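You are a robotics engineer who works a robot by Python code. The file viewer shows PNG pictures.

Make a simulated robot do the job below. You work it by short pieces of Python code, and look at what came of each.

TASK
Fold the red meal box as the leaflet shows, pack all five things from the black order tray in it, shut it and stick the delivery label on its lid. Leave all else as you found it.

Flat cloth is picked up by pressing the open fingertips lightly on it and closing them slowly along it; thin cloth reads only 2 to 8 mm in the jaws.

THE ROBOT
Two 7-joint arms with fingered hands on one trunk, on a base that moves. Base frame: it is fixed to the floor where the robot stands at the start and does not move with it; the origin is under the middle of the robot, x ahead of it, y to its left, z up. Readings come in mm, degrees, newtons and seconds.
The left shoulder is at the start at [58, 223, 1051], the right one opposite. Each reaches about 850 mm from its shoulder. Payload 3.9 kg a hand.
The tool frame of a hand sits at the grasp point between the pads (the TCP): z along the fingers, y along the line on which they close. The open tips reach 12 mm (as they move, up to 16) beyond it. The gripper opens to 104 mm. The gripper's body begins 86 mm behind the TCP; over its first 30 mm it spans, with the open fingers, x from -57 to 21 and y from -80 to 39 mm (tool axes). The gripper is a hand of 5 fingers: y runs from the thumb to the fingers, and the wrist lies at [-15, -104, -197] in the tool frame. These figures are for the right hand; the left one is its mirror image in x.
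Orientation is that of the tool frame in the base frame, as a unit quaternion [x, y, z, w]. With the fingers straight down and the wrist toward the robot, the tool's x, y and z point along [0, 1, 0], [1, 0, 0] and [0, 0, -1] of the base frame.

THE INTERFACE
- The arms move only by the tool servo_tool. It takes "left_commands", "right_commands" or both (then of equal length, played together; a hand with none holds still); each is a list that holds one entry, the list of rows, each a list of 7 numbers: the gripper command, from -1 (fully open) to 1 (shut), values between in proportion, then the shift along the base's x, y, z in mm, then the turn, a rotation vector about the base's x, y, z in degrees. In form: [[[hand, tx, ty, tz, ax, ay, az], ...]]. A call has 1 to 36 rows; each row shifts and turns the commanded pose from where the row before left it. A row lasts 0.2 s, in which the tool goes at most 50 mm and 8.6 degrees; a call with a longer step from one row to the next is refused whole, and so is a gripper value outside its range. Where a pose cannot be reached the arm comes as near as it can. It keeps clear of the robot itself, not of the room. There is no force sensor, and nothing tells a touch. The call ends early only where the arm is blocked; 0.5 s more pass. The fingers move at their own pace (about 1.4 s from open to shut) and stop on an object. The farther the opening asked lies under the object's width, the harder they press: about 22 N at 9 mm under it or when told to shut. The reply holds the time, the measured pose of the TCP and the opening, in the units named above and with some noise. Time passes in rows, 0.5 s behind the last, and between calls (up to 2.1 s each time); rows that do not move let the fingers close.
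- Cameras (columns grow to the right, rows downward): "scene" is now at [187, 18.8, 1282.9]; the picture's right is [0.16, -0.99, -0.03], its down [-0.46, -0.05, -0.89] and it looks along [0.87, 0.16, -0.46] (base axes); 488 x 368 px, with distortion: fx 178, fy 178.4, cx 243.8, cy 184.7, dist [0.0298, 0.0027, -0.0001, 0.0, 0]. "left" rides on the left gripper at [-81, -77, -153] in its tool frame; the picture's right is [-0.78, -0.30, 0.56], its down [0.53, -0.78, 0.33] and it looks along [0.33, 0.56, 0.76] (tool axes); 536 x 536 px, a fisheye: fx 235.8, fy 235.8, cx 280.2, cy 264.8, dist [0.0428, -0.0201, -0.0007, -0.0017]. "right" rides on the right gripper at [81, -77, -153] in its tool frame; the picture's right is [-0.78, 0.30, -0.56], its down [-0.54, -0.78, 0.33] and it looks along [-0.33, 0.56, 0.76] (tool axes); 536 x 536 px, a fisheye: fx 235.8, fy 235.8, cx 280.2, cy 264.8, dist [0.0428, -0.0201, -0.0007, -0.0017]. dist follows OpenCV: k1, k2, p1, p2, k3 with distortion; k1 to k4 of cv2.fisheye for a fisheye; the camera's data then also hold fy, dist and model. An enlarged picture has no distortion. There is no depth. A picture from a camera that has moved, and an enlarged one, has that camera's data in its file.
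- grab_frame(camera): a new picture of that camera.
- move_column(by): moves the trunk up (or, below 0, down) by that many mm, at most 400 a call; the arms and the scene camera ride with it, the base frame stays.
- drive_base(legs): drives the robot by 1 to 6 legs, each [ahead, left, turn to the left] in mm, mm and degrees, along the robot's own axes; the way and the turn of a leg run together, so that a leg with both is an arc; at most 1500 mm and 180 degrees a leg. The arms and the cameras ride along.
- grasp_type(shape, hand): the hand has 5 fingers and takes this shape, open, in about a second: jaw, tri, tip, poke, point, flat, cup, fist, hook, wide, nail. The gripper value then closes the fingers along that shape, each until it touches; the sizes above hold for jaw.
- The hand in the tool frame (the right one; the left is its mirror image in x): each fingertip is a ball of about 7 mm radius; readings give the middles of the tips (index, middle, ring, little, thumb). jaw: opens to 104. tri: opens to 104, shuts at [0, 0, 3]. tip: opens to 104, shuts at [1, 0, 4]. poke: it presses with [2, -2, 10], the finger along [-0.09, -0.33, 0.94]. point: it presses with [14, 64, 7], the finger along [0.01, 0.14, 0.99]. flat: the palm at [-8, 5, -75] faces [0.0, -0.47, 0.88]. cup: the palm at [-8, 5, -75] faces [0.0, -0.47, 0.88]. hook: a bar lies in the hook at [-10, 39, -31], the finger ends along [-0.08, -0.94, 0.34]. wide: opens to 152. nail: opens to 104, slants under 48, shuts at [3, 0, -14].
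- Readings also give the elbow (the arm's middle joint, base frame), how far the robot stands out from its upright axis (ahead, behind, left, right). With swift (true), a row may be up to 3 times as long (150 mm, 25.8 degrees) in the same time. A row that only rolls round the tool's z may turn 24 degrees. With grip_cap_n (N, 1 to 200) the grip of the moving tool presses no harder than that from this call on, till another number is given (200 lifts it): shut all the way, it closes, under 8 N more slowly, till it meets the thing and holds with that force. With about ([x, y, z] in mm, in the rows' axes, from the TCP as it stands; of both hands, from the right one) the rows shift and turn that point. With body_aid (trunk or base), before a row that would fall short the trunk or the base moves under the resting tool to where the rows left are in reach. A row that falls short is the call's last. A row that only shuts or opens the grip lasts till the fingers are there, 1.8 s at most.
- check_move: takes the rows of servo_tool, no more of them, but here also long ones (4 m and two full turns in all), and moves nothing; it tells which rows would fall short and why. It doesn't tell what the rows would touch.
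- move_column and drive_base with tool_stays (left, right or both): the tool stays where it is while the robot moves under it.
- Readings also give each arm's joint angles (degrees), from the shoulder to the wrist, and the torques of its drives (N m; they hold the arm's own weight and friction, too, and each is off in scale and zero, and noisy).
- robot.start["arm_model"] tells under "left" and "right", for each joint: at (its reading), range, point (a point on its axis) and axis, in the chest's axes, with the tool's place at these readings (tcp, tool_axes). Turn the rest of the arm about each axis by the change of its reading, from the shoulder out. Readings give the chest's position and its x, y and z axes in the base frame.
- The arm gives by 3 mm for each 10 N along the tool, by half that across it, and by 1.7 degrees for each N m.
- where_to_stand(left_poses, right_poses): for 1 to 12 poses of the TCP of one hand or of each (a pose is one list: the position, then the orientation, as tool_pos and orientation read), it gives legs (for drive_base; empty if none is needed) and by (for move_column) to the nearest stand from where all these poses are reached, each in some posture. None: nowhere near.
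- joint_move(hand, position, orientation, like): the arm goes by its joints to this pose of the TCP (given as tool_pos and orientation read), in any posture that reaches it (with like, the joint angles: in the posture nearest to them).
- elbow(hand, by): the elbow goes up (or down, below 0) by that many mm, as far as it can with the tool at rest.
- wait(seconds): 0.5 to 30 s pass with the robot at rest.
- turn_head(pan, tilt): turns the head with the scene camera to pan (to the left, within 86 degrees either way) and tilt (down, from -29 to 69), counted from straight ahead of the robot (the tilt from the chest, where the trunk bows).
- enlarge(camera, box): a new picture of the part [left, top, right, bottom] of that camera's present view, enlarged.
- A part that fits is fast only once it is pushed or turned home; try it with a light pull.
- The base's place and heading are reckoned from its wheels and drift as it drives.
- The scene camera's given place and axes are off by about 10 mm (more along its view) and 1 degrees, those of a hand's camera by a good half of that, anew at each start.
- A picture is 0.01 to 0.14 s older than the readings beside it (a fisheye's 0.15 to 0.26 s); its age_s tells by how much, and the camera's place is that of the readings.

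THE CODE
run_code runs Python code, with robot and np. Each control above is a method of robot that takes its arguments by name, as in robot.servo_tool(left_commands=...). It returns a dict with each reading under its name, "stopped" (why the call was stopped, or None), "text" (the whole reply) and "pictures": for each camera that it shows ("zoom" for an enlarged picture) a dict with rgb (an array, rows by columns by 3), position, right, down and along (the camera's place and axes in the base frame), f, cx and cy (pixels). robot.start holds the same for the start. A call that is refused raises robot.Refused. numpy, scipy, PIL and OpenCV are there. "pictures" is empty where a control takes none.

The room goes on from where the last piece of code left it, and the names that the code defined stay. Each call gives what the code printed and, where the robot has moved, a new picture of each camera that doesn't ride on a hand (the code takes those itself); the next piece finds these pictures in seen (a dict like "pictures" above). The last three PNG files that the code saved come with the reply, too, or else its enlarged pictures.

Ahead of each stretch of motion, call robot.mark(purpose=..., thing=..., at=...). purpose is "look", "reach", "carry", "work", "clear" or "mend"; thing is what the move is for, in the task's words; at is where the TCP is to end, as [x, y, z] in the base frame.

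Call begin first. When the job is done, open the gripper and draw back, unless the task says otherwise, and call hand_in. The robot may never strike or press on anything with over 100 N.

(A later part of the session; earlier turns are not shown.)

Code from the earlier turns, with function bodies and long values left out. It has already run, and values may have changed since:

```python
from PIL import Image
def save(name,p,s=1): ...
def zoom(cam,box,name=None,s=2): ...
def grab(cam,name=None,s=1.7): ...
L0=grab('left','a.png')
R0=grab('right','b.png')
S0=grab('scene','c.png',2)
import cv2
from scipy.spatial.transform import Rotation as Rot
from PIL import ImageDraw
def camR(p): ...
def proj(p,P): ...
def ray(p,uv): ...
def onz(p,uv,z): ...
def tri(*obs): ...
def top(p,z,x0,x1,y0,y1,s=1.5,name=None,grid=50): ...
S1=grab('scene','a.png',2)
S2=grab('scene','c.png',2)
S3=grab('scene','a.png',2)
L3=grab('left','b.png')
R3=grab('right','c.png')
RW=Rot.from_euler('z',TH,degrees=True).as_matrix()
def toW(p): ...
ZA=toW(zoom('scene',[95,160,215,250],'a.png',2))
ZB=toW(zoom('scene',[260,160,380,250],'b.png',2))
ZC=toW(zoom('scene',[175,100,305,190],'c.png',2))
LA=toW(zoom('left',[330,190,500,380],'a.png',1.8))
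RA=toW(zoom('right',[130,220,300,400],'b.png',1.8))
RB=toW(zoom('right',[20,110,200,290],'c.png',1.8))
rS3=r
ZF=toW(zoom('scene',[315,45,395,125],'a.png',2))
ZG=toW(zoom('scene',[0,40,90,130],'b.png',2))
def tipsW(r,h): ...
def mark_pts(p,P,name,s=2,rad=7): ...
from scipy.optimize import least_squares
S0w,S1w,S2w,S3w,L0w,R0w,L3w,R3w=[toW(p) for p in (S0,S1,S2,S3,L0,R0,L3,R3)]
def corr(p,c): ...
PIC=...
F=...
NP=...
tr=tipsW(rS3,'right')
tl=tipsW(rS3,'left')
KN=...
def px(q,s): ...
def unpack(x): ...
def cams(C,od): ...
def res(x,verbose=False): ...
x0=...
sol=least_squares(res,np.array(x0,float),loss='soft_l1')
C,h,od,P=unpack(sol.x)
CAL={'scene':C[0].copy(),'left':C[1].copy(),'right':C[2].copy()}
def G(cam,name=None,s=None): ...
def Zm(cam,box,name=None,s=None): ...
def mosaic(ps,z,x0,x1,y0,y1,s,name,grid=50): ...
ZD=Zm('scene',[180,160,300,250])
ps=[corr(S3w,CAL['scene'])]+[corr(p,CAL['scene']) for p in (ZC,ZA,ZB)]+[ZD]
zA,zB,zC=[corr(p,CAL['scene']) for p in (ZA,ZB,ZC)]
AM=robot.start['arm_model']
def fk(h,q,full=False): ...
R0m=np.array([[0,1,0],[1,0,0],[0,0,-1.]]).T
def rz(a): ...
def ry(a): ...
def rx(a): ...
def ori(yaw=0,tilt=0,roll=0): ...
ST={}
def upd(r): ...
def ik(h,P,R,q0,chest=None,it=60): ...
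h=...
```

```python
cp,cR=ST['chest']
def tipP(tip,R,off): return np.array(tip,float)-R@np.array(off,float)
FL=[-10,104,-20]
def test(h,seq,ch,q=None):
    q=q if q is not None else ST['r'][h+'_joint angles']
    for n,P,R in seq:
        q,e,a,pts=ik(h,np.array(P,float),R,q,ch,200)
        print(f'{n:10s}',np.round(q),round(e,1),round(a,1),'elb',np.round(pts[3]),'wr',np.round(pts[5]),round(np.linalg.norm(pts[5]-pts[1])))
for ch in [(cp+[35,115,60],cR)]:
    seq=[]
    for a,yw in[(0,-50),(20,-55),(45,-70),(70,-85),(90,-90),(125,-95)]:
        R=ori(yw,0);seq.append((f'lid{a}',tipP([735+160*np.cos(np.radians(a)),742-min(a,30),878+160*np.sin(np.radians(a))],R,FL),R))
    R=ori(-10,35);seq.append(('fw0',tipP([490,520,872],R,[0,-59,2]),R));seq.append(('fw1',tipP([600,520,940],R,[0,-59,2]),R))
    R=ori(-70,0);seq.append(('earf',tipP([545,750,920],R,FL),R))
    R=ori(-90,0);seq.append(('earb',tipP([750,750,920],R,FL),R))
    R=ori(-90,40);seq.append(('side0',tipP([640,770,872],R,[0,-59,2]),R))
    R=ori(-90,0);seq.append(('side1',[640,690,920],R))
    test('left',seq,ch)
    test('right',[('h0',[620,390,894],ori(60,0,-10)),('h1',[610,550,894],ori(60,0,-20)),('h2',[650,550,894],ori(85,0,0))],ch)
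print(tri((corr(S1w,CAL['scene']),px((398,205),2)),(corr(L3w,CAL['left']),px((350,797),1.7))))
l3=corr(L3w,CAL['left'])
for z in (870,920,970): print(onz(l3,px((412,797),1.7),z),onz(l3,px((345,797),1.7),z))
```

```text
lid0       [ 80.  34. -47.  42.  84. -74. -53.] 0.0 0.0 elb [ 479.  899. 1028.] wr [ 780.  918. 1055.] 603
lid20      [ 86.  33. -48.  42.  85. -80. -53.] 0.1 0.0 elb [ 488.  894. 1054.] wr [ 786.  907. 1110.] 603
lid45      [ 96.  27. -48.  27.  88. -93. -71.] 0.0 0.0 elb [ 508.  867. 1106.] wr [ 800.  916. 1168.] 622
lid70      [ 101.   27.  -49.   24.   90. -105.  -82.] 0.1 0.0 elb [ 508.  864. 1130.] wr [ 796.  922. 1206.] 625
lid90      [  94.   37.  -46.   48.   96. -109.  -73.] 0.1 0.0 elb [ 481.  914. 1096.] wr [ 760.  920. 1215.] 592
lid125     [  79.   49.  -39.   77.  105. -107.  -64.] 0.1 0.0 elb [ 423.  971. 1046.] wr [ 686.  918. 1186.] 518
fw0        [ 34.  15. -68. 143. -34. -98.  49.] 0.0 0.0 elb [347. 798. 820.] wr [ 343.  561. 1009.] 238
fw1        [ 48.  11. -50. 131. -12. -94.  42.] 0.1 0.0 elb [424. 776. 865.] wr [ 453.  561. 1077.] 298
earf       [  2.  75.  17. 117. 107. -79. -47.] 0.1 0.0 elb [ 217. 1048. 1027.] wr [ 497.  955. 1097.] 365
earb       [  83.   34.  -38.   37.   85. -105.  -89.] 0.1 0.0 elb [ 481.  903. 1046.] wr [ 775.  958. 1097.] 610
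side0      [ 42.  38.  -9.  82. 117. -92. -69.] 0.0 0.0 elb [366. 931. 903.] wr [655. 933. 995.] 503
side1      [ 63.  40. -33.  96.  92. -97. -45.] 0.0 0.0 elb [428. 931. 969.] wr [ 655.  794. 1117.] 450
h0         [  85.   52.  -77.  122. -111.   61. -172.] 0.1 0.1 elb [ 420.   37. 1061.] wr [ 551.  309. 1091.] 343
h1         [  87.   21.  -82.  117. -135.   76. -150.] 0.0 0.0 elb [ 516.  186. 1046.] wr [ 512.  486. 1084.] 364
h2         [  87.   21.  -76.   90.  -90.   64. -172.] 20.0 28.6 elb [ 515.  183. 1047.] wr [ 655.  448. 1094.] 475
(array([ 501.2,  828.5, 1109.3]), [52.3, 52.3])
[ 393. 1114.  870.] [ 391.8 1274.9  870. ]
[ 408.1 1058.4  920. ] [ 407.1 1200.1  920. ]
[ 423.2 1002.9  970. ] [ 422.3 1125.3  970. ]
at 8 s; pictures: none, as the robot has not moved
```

```python
def show(r=None):
    r=r or ST['r']
    if r['stopped']: print('STOPPED',r['stopped'])
    for h in('left','right'):
        P,R=ST[h];c=CMD.get(h)
        s=f"{h} t={r['time_s']} P={np.round(P,1)} open={r[h+'_opening']} {r[h+'_shape']} q={np.round(r[h+'_joint angles']).astype(int).tolist()} elb={np.round(RW.T@np.array(r[h+'_elbow']))}"
        if c is not None: s+=f" dP={np.round(P-c[0],1)} dR={np.round(np.degrees(Rot.from_matrix(R@c[1].T).as_rotvec()),1)}"
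        print(s)
CMD={};GR={'left':-1,'right':-1}
def sync(h=None):
    for k in([h] if h else('left','right')): CMD[k]=(ST[k][0].copy(),ST[k][1].copy())
robot.mark(purpose='reach',thing='red meal box',at=[430,835,1266])
r=robot.move_column(by=130);upd(r);sync();show();print(ST['chest'],r['trunk travel left (down, up)'],r['stands out'])
```

```text
left t=10.5 P=[ 596.9  726.4 1265.9] open=103.7 jaw q=[94, 49, -37, 92, 67, -115, 28] elb=[ 357.  854. 1212.] dP=[0. 0. 0.] dR=[0. 0. 0.]
right t=10.5 P=[ 604.   229.8 1286.1] open=103.7 jaw q=[114, 35, -66, 91, -102, 106, -128] elb=[ 390.   -2. 1303.] dP=[0. 0. 0.] dR=[0. 0. 0.]
(array([  97.8,  391.9, 1189.2]), array([[ 1.,  0.,  0.],
       [-0.,  1.,  0.],
       [-0., -0.,  1.]])) [-305.0, 86.0] [563.0, 365.0, 541.0, 472.0]
at 11 s; pictures: scene
```

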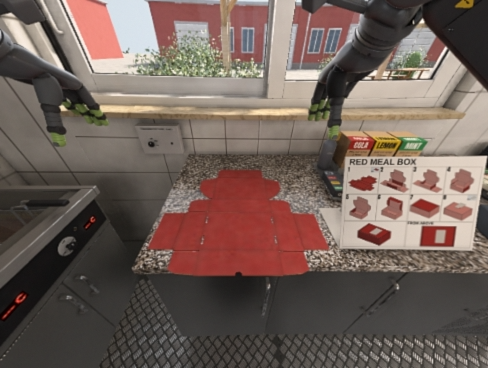

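```python
S4=G('scene','a.png')
print(tri((S4,px((138,405),2)),(l3,px((412,797),1.7))))
cp,cR=ST['chest']
ch=(cp+[55,115,0],cR)
seq=[]
for a,yw in[(0,-45),(20,-50),(45,-60),(70,-80),(90,-90),(125,-95)]:
    R=ori(yw,0);seq.append((f'lid{a}',tipP([730+155*np.cos(np.radians(a)),742-min(a,30),878+155*np.sin(np.radians(a))],R,FL),R))
R=ori(-30,40);seq.append(('fw0',tipP([490,520,872],R,[0,-59,2]),R));seq.append(('fw1',tipP([600,520,940],R,[0,-59,2]),R))
R=ori(-60,0);seq.append(('earf',tipP([545,750,920],R,FL),R))
R=ori(-90,0);seq.append(('earb',tipP([750,750,920],R,FL),R))
R=ori(-90,40);seq.append(('side0',tipP([640,770,872],R,[0,-59,2]),R))
R=ori(-90,0);seq.append(('side1',[640,690,920],R))
test('left',seq,ch)
test('right',[('h0',[620,390,894],ori(60,0,-10)),('h1',[610,550,894],ori(60,0,-20)),('h2',[650,550,894],ori(85,0,0))],ch,[80,45,-40,100,70,-100,20])
```

```text
(array([ 491.1,  749.8, 1171.8]), [19.5, 19.5])
lid0       [ 59.  24. -17.  40.  57. -74. -56.] 0.2 0.0 elb [ 457.  855. 1043.] wr [ 755.  907. 1055.] 606
lid20      [ 63.  24. -17.  44.  58. -81. -55.] 0.1 0.0 elb [ 464.  856. 1059.] wr [ 761.  898. 1108.] 600
lid45      [ 67.  26. -17.  47.  61. -92. -59.] 0.1 0.0 elb [ 469.  866. 1080.] wr [ 757.  905. 1165.] 593
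lid70      [  76.   25.  -21.   36.   66. -104.  -79.] 0.0 0.0 elb [ 484.  863. 1125.] wr [ 771.  922. 1201.] 612
lid90      [  72.   28.  -21.   46.   72. -112.  -81.] 0.0 0.0 elb [ 473.  877. 1109.] wr [ 755.  920. 1210.] 596
lid125     [  55.   38.  -18.   74.   84. -114.  -72.] 0.1 0.0 elb [ 413.  924. 1046.] wr [ 684.  918. 1182.] 528
fw0        [-20.  -5. -25. 135.   7. -42. -21.] 0.0 0.0 elb [ 87. 691. 879.] wr [356. 614. 995.] 279
fw1        [  6. -11. -18. 126.  10. -59. -17.] 0.1 0.0 elb [236. 660. 871.] wr [ 466.  615. 1063.] 324
earf       [   1.   38.   23.  118.   76. -101.  -45.] 0.0 0.0 elb [206. 939. 936.] wr [ 462.  943. 1097.] 358
earb       [  78.   23.  -24.   11.   64.  -98. -107.] 2.4 0.3 elb [ 490.  852. 1132.] wr [ 772.  957. 1098.] 631
side0      [  33.   23.    5.   69.   97. -105.  -79.] 0.0 0.0 elb [365. 860. 943.] wr [655. 933. 995.] 543
side1      [  42.   25.  -17.   90.   72. -105.  -57.] 0.0 0.0 elb [398. 864. 972.] wr [ 655.  795. 1117.] 474
h0         [ 46.  42. -51. 115.  55. -69.  -6.] 0.2 0.0 elb [ 375.   74. 1015.] wr [ 551.  309. 1091.] 374
h1         [ 51.  16. -65. 110.  28. -80.   9.] 0.3 0.0 elb [437. 210. 985.] wr [ 511.  486. 1084.] 393
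h2         [ 60.  15. -59.  82.  74. -73. -32.] 0.0 0.0 elb [ 468.  216. 1026.] wr [ 656.  445. 1091.] 502
at 11 s; pictures: a.png
```

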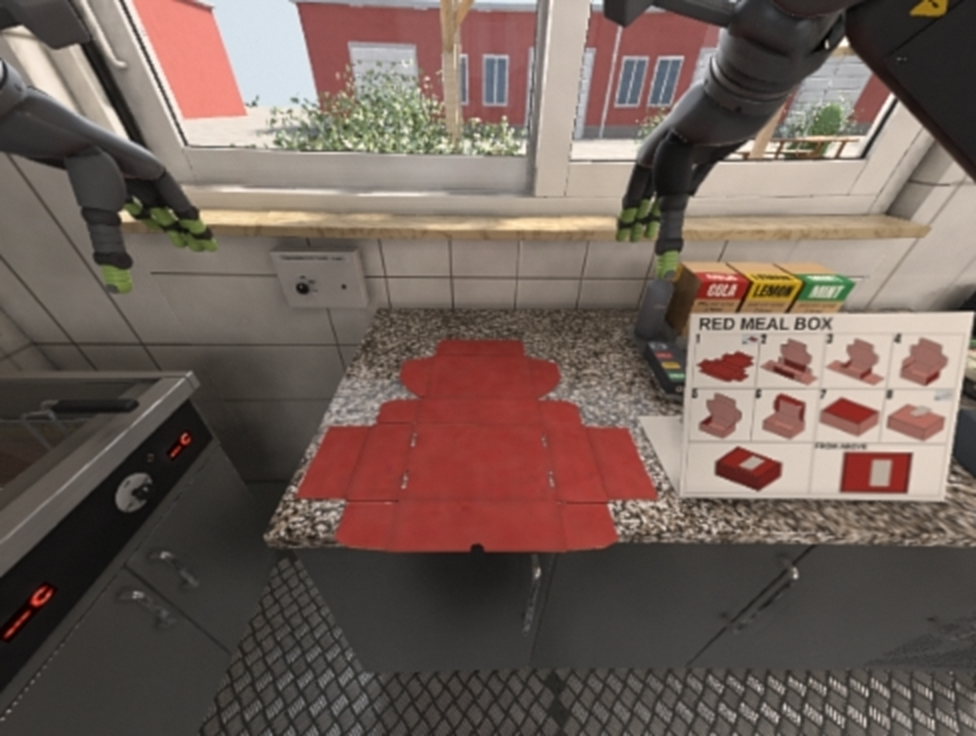

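```python
def Bp(P): return [round(float(v),1) for v in RW@np.array(P,float)]
def Bq(R): return [float(v) for v in Rot.from_matrix(RW@R).as_quat()]
def mk(purpose,thing,P): robot.mark(purpose=purpose,thing=thing,at=Bp(P))
mk('reach','red meal box',[660,350,1286])
r=robot.drive_base(legs=[[55,120,0]]);upd(r);sync();show();print(r['robot x, y, heading'],ST['chest'][0])
mk('reach','red meal box',[615,400,980])
r=robot.joint_move(hand='right',position=Bp([615,400,980]),orientation=Bq(ori(60,0,0)),like=[55,45,-50,115,60,-75,-5]);upd(r);sync();show()
CMD['right']=(np.array([615,400,980.]),ori(60,0,0));show()
S5=G('scene','a.png');R5=G('right','b.png')
```

```text
left t=12.5 P=[ 649.8  843.4 1266.4] open=103.7 jaw q=[94, 49, -37, 92, 67, -115, 28] elb=[ 414.  970. 1215.] dP=[0. 0. 0.] dR=[0. 0. 0.]
right t=12.5 P=[ 657.3  348.  1286.3] open=103.7 jaw q=[115, 35, -66, 91, -102, 106, -128] elb=[ 446.  116. 1303.] dP=[0. 0. 0.] dR=[0. 0. 0.]
[57.1, 534.6, 11.9] [ 152.4  511.8 1189.5]
left t=19.2 P=[ 650.2  843.4 1266.3] open=103.7 jaw q=[95, 49, -37, 92, 68, -115, 28] elb=[ 413.  972. 1218.] dP=[0. 0. 0.] dR=[0. 0. 0.]
right t=19.2 P=[614.5 399.3 979.3] open=103.7 jaw q=[54, 39, -42, 112, 72, -82, -4] elb=[ 405.   91. 1041.] dP=[0. 0. 0.] dR=[0. 0. 0.]
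left t=19.2 P=[ 650.2  843.4 1266.3] open=103.7 jaw q=[95, 49, -37, 92, 68, -115, 28] elb=[ 413.  972. 1218.] dP=[0. 0. 0.] dR=[0. 0. 0.]
right t=19.2 P=[614.5 399.3 979.3] open=103.7 jaw q=[54, 39, -42, 112, 72, -82, -4] elb=[ 405.   91. 1041.] dP=[-0.5 -0.7 -0.7] dR=[ 0.1 -0.   0.1]
at 19 s; pictures: scene, a.png, b.png
```

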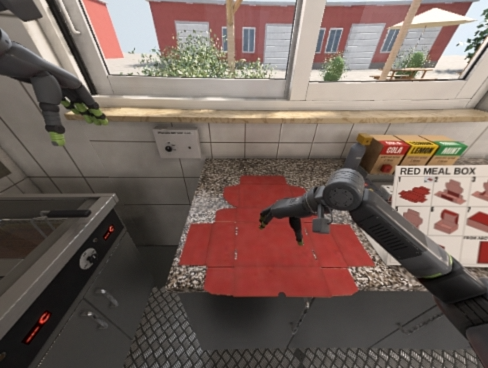

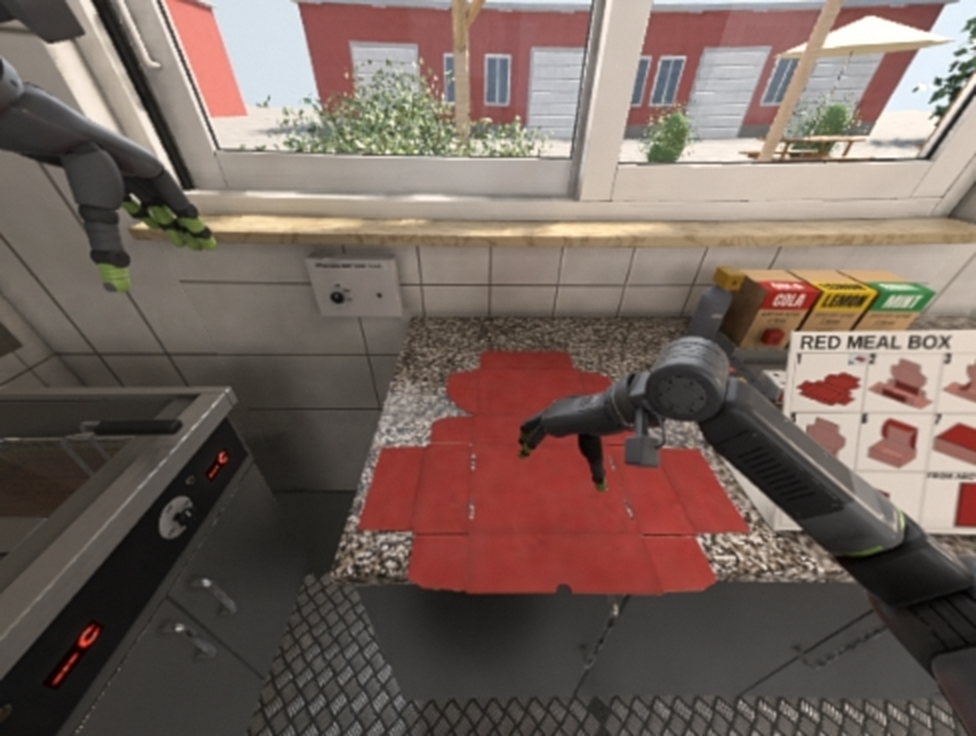

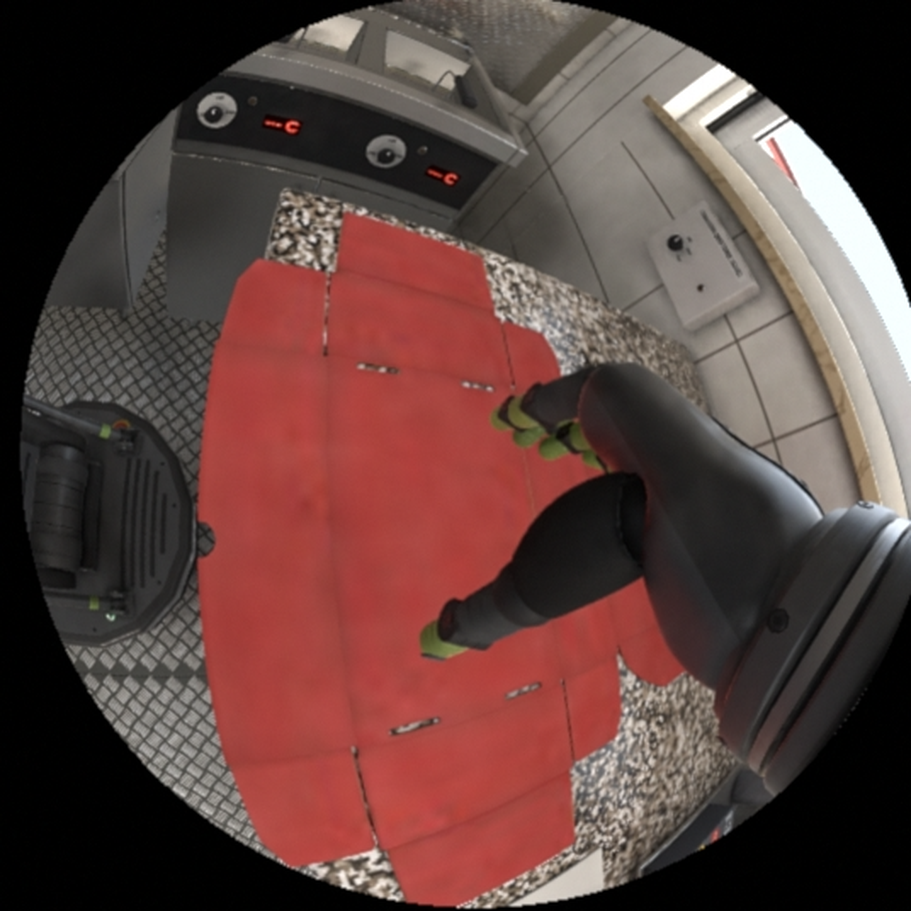

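```python
HX,HY=86.5,133.5
def T(R=np.eye(3),t=(0,0,0)):
    M=np.eye(4);M[:3,:3]=R;M[:3,3]=t;return M
def panels(pose,a):
    g=lambda k:a.get(k,0)
    B=T(rz(pose[2]),[pose[0],pose[1],pose[3] if len(pose)>3 else ZF0]);out={};fr={}
    if len(pose)>4: B=B@T(rx(pose[4])@ry(pose[5]))
    def add(n,M,poly): fr[n]=M;out[n]=(M@np.array([[x,y,0,1] for x,y in poly]).T).T[:,:3]
    add('floor',B,[(-HX,-HY),(HX,-HY),(HX,HY),(-HX,HY)])
    Fw=B@T(t=(-HX,0,0))@T(rz(180)@ry(-g('F')));add('F',Fw,[(0,-130),(81,-130),(81,130),(0,130)])
    Bw=B@T(t=(HX,0,0))@T(ry(-g('B')));add('B',Bw,[(0,-130),(79,-130),(79,130),(0,130)])
    Ld=Bw@T(t=(79,0,0))@T(ry(-g('lid')));add('lid',Ld,[(0,-123),(169,-123),(169,123),(0,123)])
    add('tuck',Ld@T(t=(169,0,0))@T(ry(-g('tuck'))),[(0,-117),(60,-117),(75,-102),(75,102),(60,117),(0,117)])
    for s,n in((1,'L'),(-1,'R')):
        add('w'+n,Ld@T(t=(0,s*123,0))@T(rx(s*g('w'+n))),[(3,0),(12,s*25),(35,s*48),(75,s*70),(137,s*70),(162,0)])
        add('eB'+n,Bw@T(t=(0,s*130,0))@T(rx(s*g('eB'+n))),[(2,0),(2,s*82),(61,s*82),(73,s*60),(78,0)])
        add('eF'+n,Fw@T(t=(0,-s*130,0))@T(rx(-s*g('eF'+n))),[(2,0),(2,-s*82),(61,-s*82),(73,-s*60),(78,0)])
        So=B@T(t=(0,s*HY,0))@T(rz(s*90)@ry(-g('S'+n)));add('S'+n,So,[(0,-87),(82,-87),(82,87),(0,87)])
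        Sp=So@T(t=(82,0,0))@T(ry(-g('I'+n)/2));add('sp'+n,Sp,[(0,-82),(6,-82),(6,82),(0,82)])
        add('I'+n,Sp@T(t=(6,0,0))@T(ry(-g('I'+n)/2)),[(0,-82),(78,-80),(78,80),(0,82)])
        for k,xx in enumerate((-46,46)): add(f'sl{n}{k}',B,[(xx-18,s*124.5),(xx+18,s*124.5),(xx+18,s*129),(xx-18,s*129)])
    panels.fr=fr
    return out
ZF0=884.3
def overlay(p,pose,a,name,s=2,pts=None,only=None):
    im=Image.fromarray(p['rgb']).resize((int(p['rgb'].shape[1]*s),int(p['rgb'].shape[0]*s)),Image.LANCZOS);d=ImageDraw.Draw(im,'RGBA')
    if pose is not None:
      for n,P in panels(pose,a).items():
        if only and n not in only: continue
        for i in range(len(P)):
            seg=np.linspace(P[i],P[(i+1)%len(P)],8);uv=(proj(p,seg)+0.5)*s-0.5
            if np.abs(uv).max()<5000:d.line([tuple(u) for u in uv],fill=(0,255,255,150),width=1)
    if pts is not None:
        for q in (proj(p,pts)+0.5)*s-0.5: d.ellipse([q[0]-3,q[1]-3,q[0]+3,q[1]+3],outline=(255,255,0))
    im.save(name)
def ZW(cam,pts,name=None,m=6,s=None,base=None):
    p=base or G(cam);uv=proj(p,pts);H,Wd=p['rgb'].shape[:2]
    lo=uv.min(0)-m;hi=uv.max(0)+m;c=(lo+hi)/2;w=max(hi[0]-lo[0],(hi[1]-lo[1])*Wd/H);hh=w*H/Wd
    b=[max(0,c[0]-w/2),max(0,c[1]-hh/2),min(Wd,c[0]+w/2),min(H,c[1]+hh/2)]
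    return Zm(cam,b,name,s)
pose=[653.3,404,0.55];ang={}
Z5=ZW('scene',[[480,720,884],[480,90,884],[900,720,884],[900,90,884]])
overlay(Z5,pose,ang,'a.png');overlay(R5,pose,ang,'b.png',1.8)
```

```text
at 19 s; pictures: a.png, b.png
```

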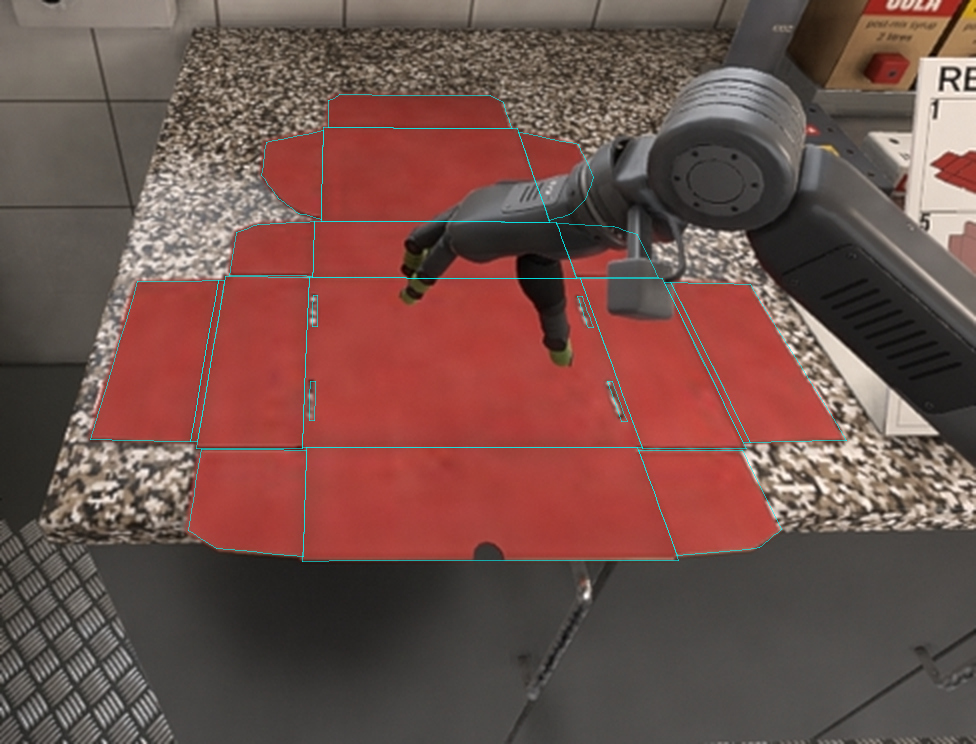

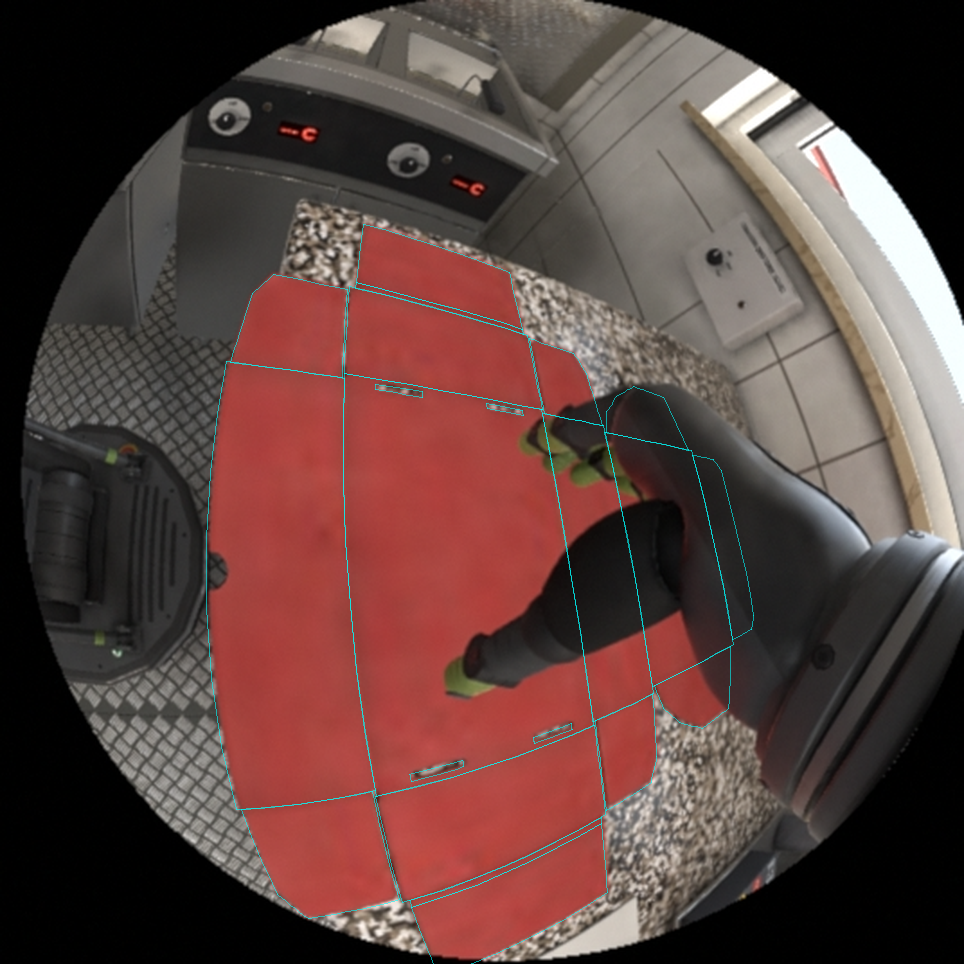

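```python
from scipy.spatial.transform import Slerp
def path(h,wps,v=40,w=8,start=None):
    P0,R0_=start or CMD[h];g=GR[h];out=[]
    for wp in wps:
        P1=np.array(wp[0],float) if wp[0] is not None else P0;R1=wp[1] if len(wp)>1 and wp[1] is not None else R0_
        g1=wp[2] if len(wp)>2 and wp[2] is not None else g
        rv=Rot.from_matrix(R1@R0_.T).as_rotvec()
        n=max(1,int(np.ceil(max(np.linalg.norm(P1-P0)/v,np.degrees(np.linalg.norm(rv))/w)-1e-6)),wp[3] if len(wp)>3 else 0)
        for i in range(1,n+1): out.append((P0+(P1-P0)*i/n,Rot.from_rotvec(rv*i/n).as_matrix()@R0_,g1))
        P0,R0_,g=P1,R1,g1
    return out
def rows_of(h,ps,start=None):
    P0,R0_=start or CMD[h];rows=[]
    for P,R,g in ps:
        rows.append([float(g)]+[float(x) for x in RW@(P-P0)]+[float(x) for x in np.degrees(RW@Rot.from_matrix(R@R0_.T).as_rotvec())]);P0,R0_=P,R
    return rows
def pad(d):
    n=max(len(p) for p in d.values())
    return {h:p+[p[-1]]*(n-len(p)) for h,p in d.items()},n
def chk(**d):
    d,n=pad(d)
    if n>36:
        idx=sorted(set(np.linspace(0,n-1,36).round().astype(int)));d={h:[p[i] for i in idx] for h,p in d.items()}
    t=robot.check_move(**{h+'_commands':[rows_of(h,p)] for h,p in d.items()})['text'];print(t[:700]);return t.startswith('every row is in reach')
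def run(kw={},quiet=False,**d):
    d,n=pad(d)
    for i in range(0,n,36):
        r=robot.servo_tool(**{h+'_commands':[rows_of(h,p[i:i+36])] for h,p in d.items()},**kw);upd(r)
        for h,p in d.items():
            q=p[i:i+36][-1];CMD[h]=(q[0],q[1]);GR[h]=q[2]
        if r['stopped']: break
    if not quiet: show()
    return r
def tips(h): 
    P,R=ST[h];return P+np.array(ST['r'][h+'_fingertips'])@R.T
HR=ori(85,0,-25)
mk('reach','red meal box',[650,362,894])
ps=path('right',[([650,362,920],HR),([650,362,900],HR,None,2),([650,362,894],HR,None,2)])
if chk(right=ps): r=run(right=ps)
print(r['right_fingertips'],r['right_joint torques']);print(tips('right'))
```

```text
every row is in reach
right fingertips at the last pose, as now bent (base frame): [[547.0, 548.0, 889.0], [563.0, 551.0, 895.0], [576.0, 553.0, 906.0], [582.0, 552.0, 929.0], [567.0, 433.0, 892.0]]
left t=21.4 P=[ 650.5  845.1 1266.1] open=103.7 jaw q=[95, 49, -37, 92, 68, -115, 28] elb=[ 413.  972. 1218.] dP=[ 0.3  1.7 -0.2] dR=[0. 0. 0.]
right t=21.4 P=[650.6 362.1 895.2] open=103.8 jaw q=[42, 46, -45, 110, 68, -61, -48] elb=[ 353.   61. 1018.] dP=[0.6 0.1 1.2] dR=[-0.3 -0.2 -0.1]
[[6.6, 58.7, 2.9], [-10.7, 58.5, 3.4], [-27.5, 58.4, 0.2], [-42.9, 56.7, -19.1], [-0.9, -59.3, 2.4]] [11.69, 5.9, 6.66, 2.35, 0.46, 0.74, -0.12]
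[[651.1 420.9 889.5]
 [666.9 419.4 896.4]
 [680.7 418.1 906.4]
 [686.2 416.  930.5]
 [647.2 302.9 893.7]]
at 21 s; pictures: scene
```

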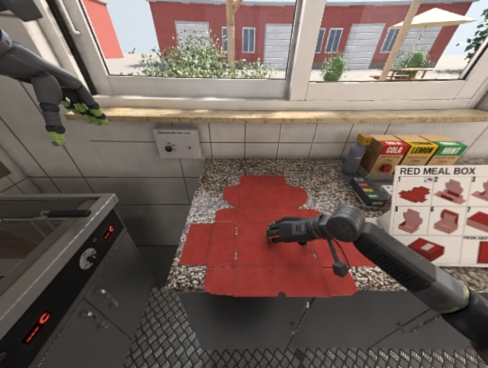

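```python
Z=ZW('scene',tips('right'),'a.png',m=8)
Z=Zm('right',[220,210,340,410],'b.png')
```

```text
at 21 s; pictures: a.png, b.png
```

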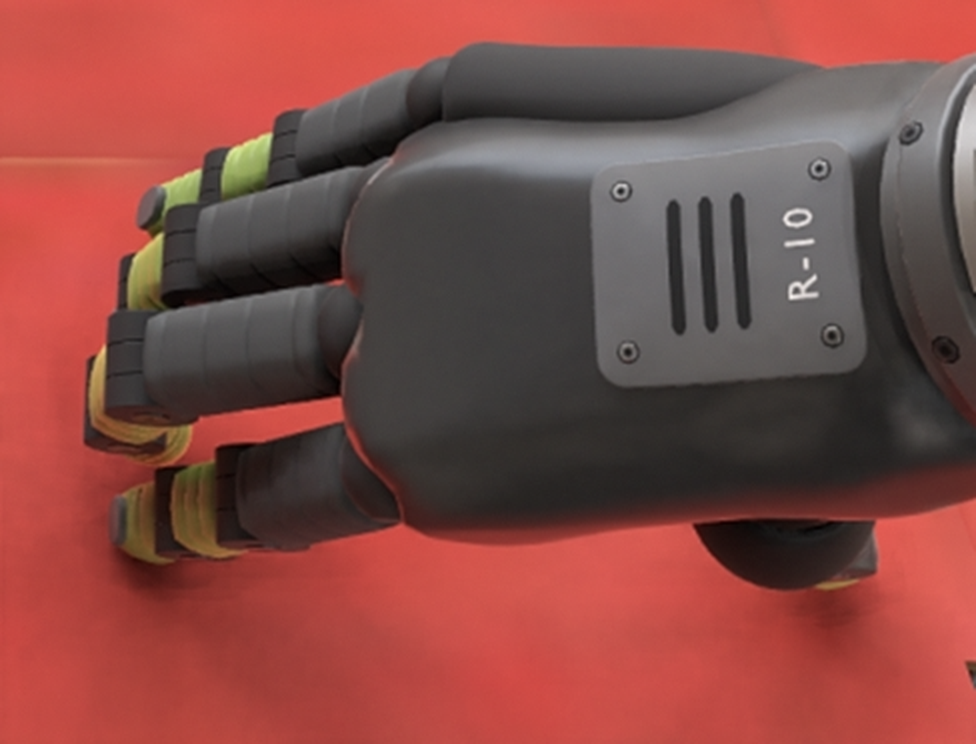

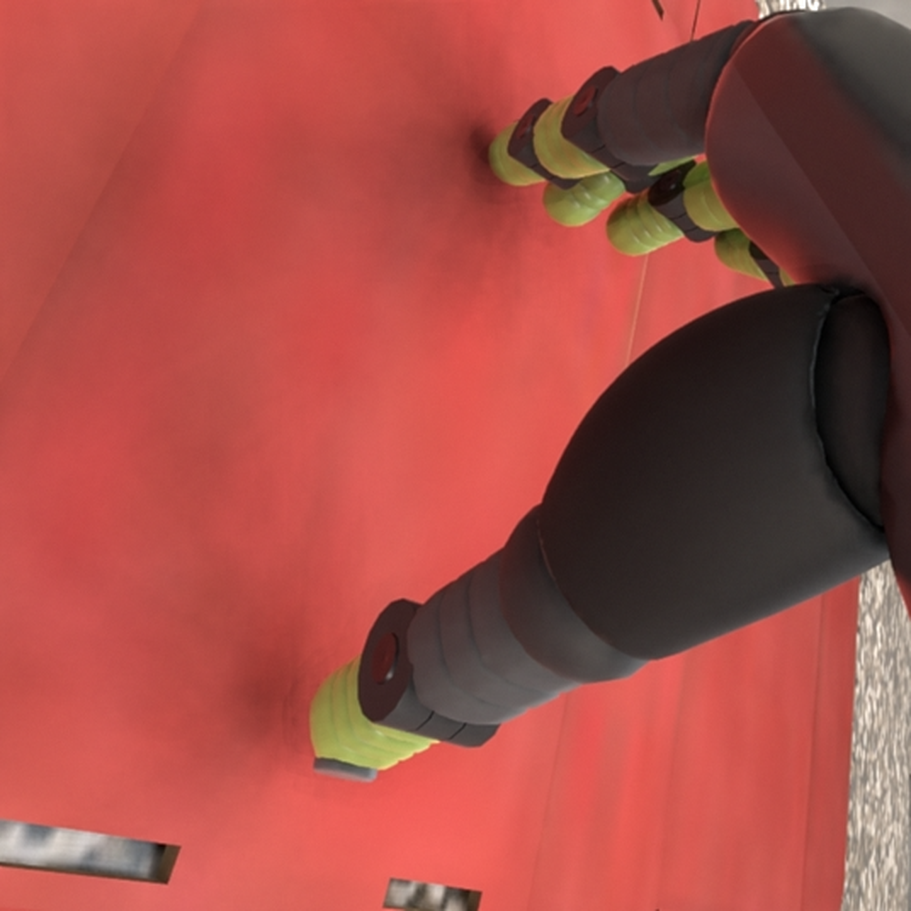

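```python
HR=ori(85,1.7,-25)
mk('carry','red meal box',[645,522,891])
ps=path('right',[([650,362,891.3],HR,None,2),([649.7,372,891.3],),([645.3,512,891.3],),([645,522,891.3],)],v=22)
if chk(right=ps): r=run(right=ps)
print(r['right_fingertips'],r['right_joint torques']);print(tips('right'))
pose=[648.3,564,0.55]
Z=ZW('scene',[[480,880,884],[480,250,884],[1000,880,884],[1000,250,884]]);overlay(Z,pose,ang,'a.png')
overlay(G('right'),pose,ang,'b.png',1.8)
```

```text
every row is in reach
right fingertips at the last pose, as now bent (base frame): [[508.0, 705.0, 888.0], [524.0, 707.0, 894.0], [537.0, 708.0, 905.0], [543.0, 706.0, 928.0], [529.0, 588.0, 888.0]]
left t=24.0 P=[ 650.7  846.3 1267.1] open=103.7 jaw q=[95, 49, -37, 92, 68, -115, 28] elb=[ 413.  972. 1218.] dP=[0.5 2.9 0.8] dR=[0. 0. 0.]
right t=24.0 P=[644.4 520.4 892.6] open=98.9 jaw q=[47, 24, -55, 106, 49, -66, -32] elb=[417. 171. 981.] dP=[-0.6 -1.6  1.3] dR=[-0.4  0.1 -0.3]
[[6.0, 61.2, 1.8], [-10.7, 58.5, 3.4], [-27.5, 58.4, 0.2], [-42.9, 56.7, -19.1], [-0.9, -59.3, 2.4]] [13.34, 0.76, 5.74, 2.71, 0.38, 0.91, -0.1]
[[644.6 581.8 889.6]
 [660.2 577.8 895.2]
 [674.  576.4 905.2]
 [679.6 573.7 929.1]
 [641.5 461.2 889.6]]
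at 24 s; pictures: scene, a.png, b.png
```

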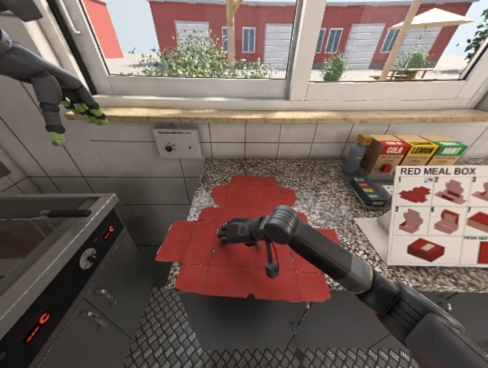

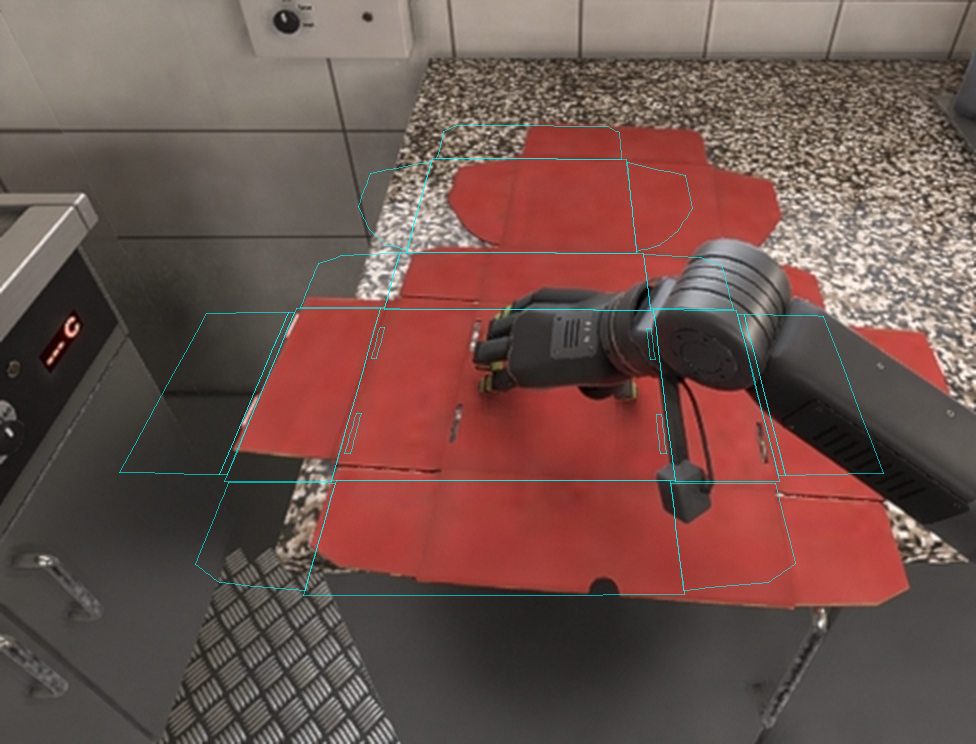

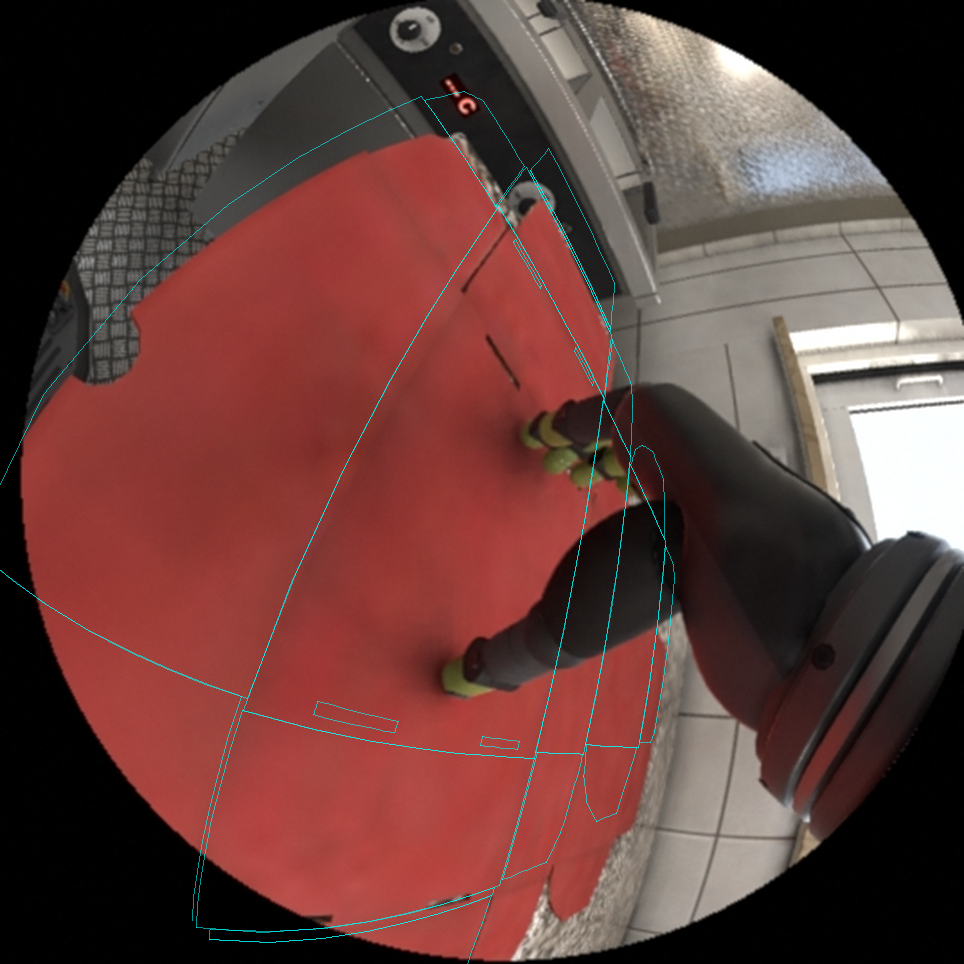

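```python
LP={'sLn':(-46,126.7),'sLf':(46,126.7),'sRn':(-46,-126.7),'sRf':(46,-126.7),'notch':(-157.5,0),'wL':(302.5,193),'wR':(302.5,-193),'fLn':(-80,299.5),'fLf':(80,299.5),'fRn':(-80,-299.5),'fRf':(80,-299.5)}
def fitflat(p,obs,s=2,z=None):
    A=np.array([LP[k] for k in obs]);Bq_=np.array([onz(p,px(q,s),z or ZF0)[:2] for q in obs.values()])
    f=lambda x:((A@rz(x[2])[:2,:2].T+x[:2])-Bq_).ravel()
    s_=least_squares(f,[650,500,0]);print('fit',s_.x,'res',np.round(s_.fun,1));return list(s_.x)
ZF0=883.3
pose=fitflat(Z,dict(sLn=(456,423),sLf=(477,335),sRn=(763,442),notch=(603,578),wL=(457,169),wR=(773,179),fLn=(235,451)))
for q in [(430,58),(368,243),(300,465),(272,555),(330,573),(930,566)]: print(onz(Z,px(q,2),881))
```

```text
fit [651.3 477.6  -2.8] res [-0.2 -1.3 -0.6  0.9  1.6 -0.   1.2 -2.6  1.9 -0.6 -5.3  4.1  1.4 -0.5]
[1250.6  739.8  881. ]
[829.3 734.6 881. ]
[574.7 726.4 881. ]
[506.9 724.5 881. ]
[495.3 679.8 881. ]
[503.7 253.  881. ]
at 24 s; pictures: none, as the robot has not moved
```

```python
HR=ori(85,2.2,-25)
mk('carry','red meal box',[648,480,888.5])
ps=path('right',[([645,515,900],HR),([648,440,900],HR),([648,430,895],),([648,430,888.5],None,None,2),([648,430,888.5],),([648,480,888.5],ori(88,2.2,-25),None,5)],v=40)
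r=run(right=ps)
print(r['right_fingertips'],r['right_joint torques']);print(tips('right'))
pose=[651,527.6,0.2]
Z=ZW('scene',[[480,880,884],[480,250,884],[1000,880,884],[1000,250,884]]);overlay(Z,pose,ang,'a.png')
```

```text
left t=27.0 P=[ 649.9  845.4 1266.5] open=103.7 jaw q=[95, 49, -37, 92, 68, -115, 28] elb=[ 413.  972. 1218.] dP=[-0.3  2.   0.2] dR=[ 0.1 -0.1  0. ]
right t=27.0 P=[646.5 480.  891.9] open=97.3 jaw q=[46, 30, -52, 106, 57, -63, -40] elb=[404. 135. 992.] dP=[-1.5  0.   3.4] dR=[-0.4 -0.2 -0.1]
[[5.7, 58.0, 2.7], [-10.7, 58.5, 3.4], [-27.5, 58.4, 0.2], [-42.9, 56.7, -19.1], [-0.4, -59.2, 0.8]] [11.15, 2.11, 4.79, 2.05, 0.57, 0.8, -0.07]
[[643.7 538.2 888.7]
 [658.8 538.2 895.1]
 [672.6 537.5 905.1]
 [678.3 535.  929.1]
 [646.1 420.8 889.6]]
at 27 s; pictures: scene, a.png
```

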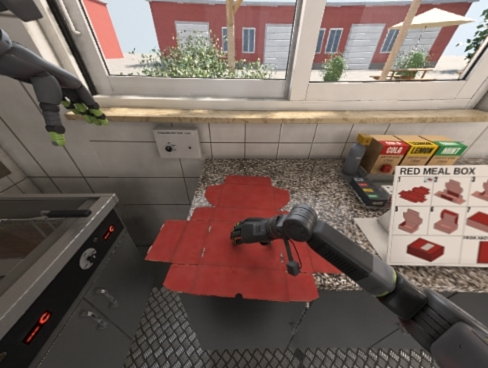

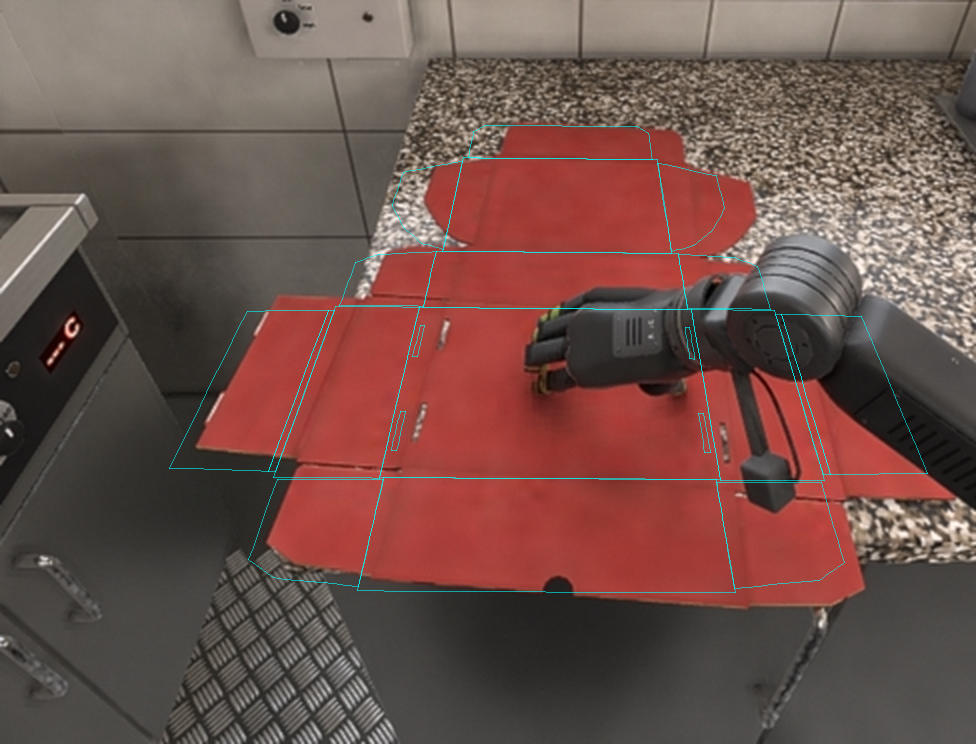

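```python
mk('carry','red meal box',[644,585,888])
ps=path('right',[([644,585,888],ori(98,2.6,-25),None,9)],v=40)
if chk(right=ps): r=run(right=ps)
print(r['right_fingertips'],r['right_joint torques']);print(tips('right'))
pose=[649,571,-1]
Z=ZW('scene',[[480,880,884],[480,250,884],[1000,880,884],[1000,250,884]]);overlay(Z,pose,ang,'a.png')
```

```text
every row is in reach
right fingertips at the last pose, as now bent (base frame): [[481.0, 761.0, 885.0], [495.0, 767.0, 891.0], [508.0, 772.0, 902.0], [515.0, 771.0, 925.0], [528.0, 652.0, 884.0]]
left t=29.4 P=[ 649.6  845.5 1266.5] open=103.7 jaw q=[95, 49, -37, 92, 68, -115, 28] elb=[ 413.  972. 1218.] dP=[-0.6  2.1  0.2] dR=[ 0.1 -0.1  0. ]
right t=29.4 P=[645.4 584.5 895.1] open=92.6 jaw q=[51, 16, -58, 96, 58, -63, -46] elb=[441. 214. 988.] dP=[ 1.4 -0.5  7.1] dR=[ 0.2 -0.3 -0.4]
[[6.4, 49.2, 5.1], [-10.7, 58.5, 3.4], [-27.5, 58.4, 0.2], [-42.9, 56.7, -19.1], [0.6, -58.2, 1.0]] [9.47, -0.42, 2.31, 0.57, 0.61, -0.31, -0.06]
[[634.4 632.9 889.9]
 [647.6 643.9 899.2]
 [661.3 645.4 909.3]
 [667.3 643.6 933.2]
 [654.1 527.1 891.4]]
at 30 s; pictures: scene, a.png
```

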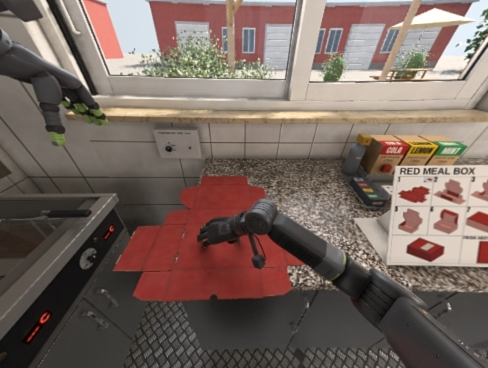

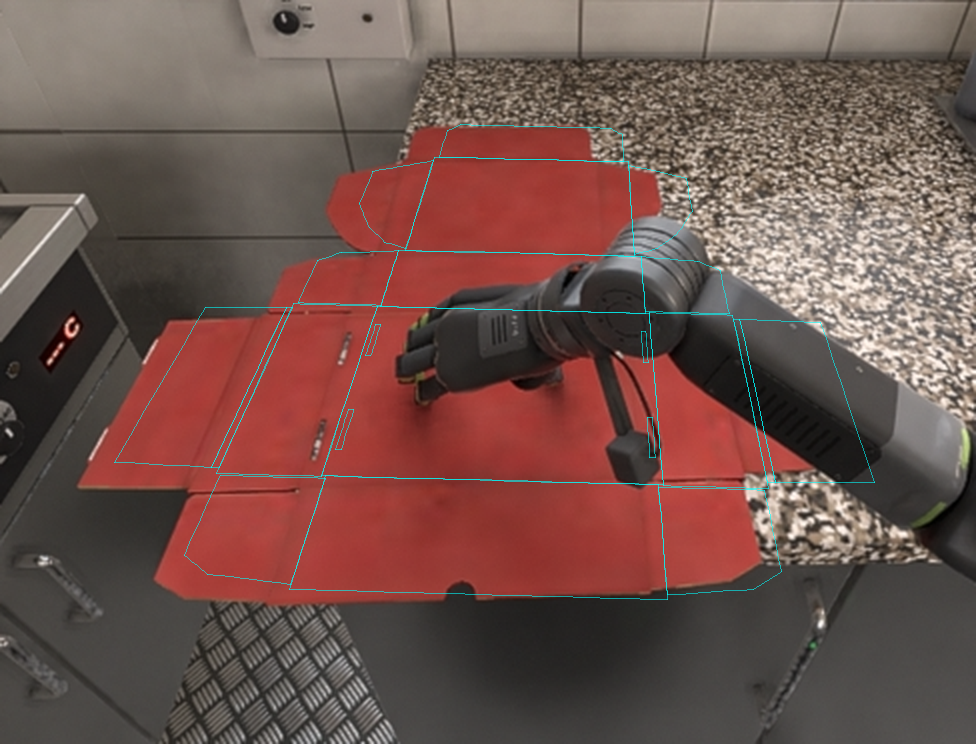

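```python
pose=fitflat(Z,dict(sLn=(319,440),sLf=(344,350),notch=(461,582),wL=(337,177),wR=(656,174)))
overlay(Z,pose,ang,'a.png')
mk('reach','red meal box',[650,845,1266])
r=robot.grasp_type(shape='flat',hand='left');upd(r);show();print(r['left_fingertips'])
ZW('scene',np.vstack([tips('left'),ST['left'][0]+[-100,0,150]]),'b.png',m=15);G('left','c.png');
```

```text
fit [646.3 592.5   2.3] res [ 0.3  0.4  2.1 -0.1 -0.3 -0.4 -1.5 -2.1 -0.6  2.2]
left t=31.3 P=[ 649.   845.9 1267.1] open=0.1 flat q=[95, 49, -37, 92, 68, -115, 28] elb=[ 413.  972. 1218.] dP=[-1.2  2.5  0.8] dR=[-0.  -0.2  0. ]
right t=31.3 P=[644.1 586.7 895.2] open=92.5 jaw q=[52, 16, -58, 96, 59, -63, -46] elb=[440. 215. 988.] dP=[0.1 1.7 7.2] dR=[-0.1 -0.2 -0. ]
[[-11.1, 92.0, -20.2], [10.8, 102.9, -16.3], [31.6, 95.1, -20.9], [54.3, 72.9, -32.1], [-47.4, 50.8, -44.0]]
at 33 s; pictures: scene, a.png, b.png, c.png
```

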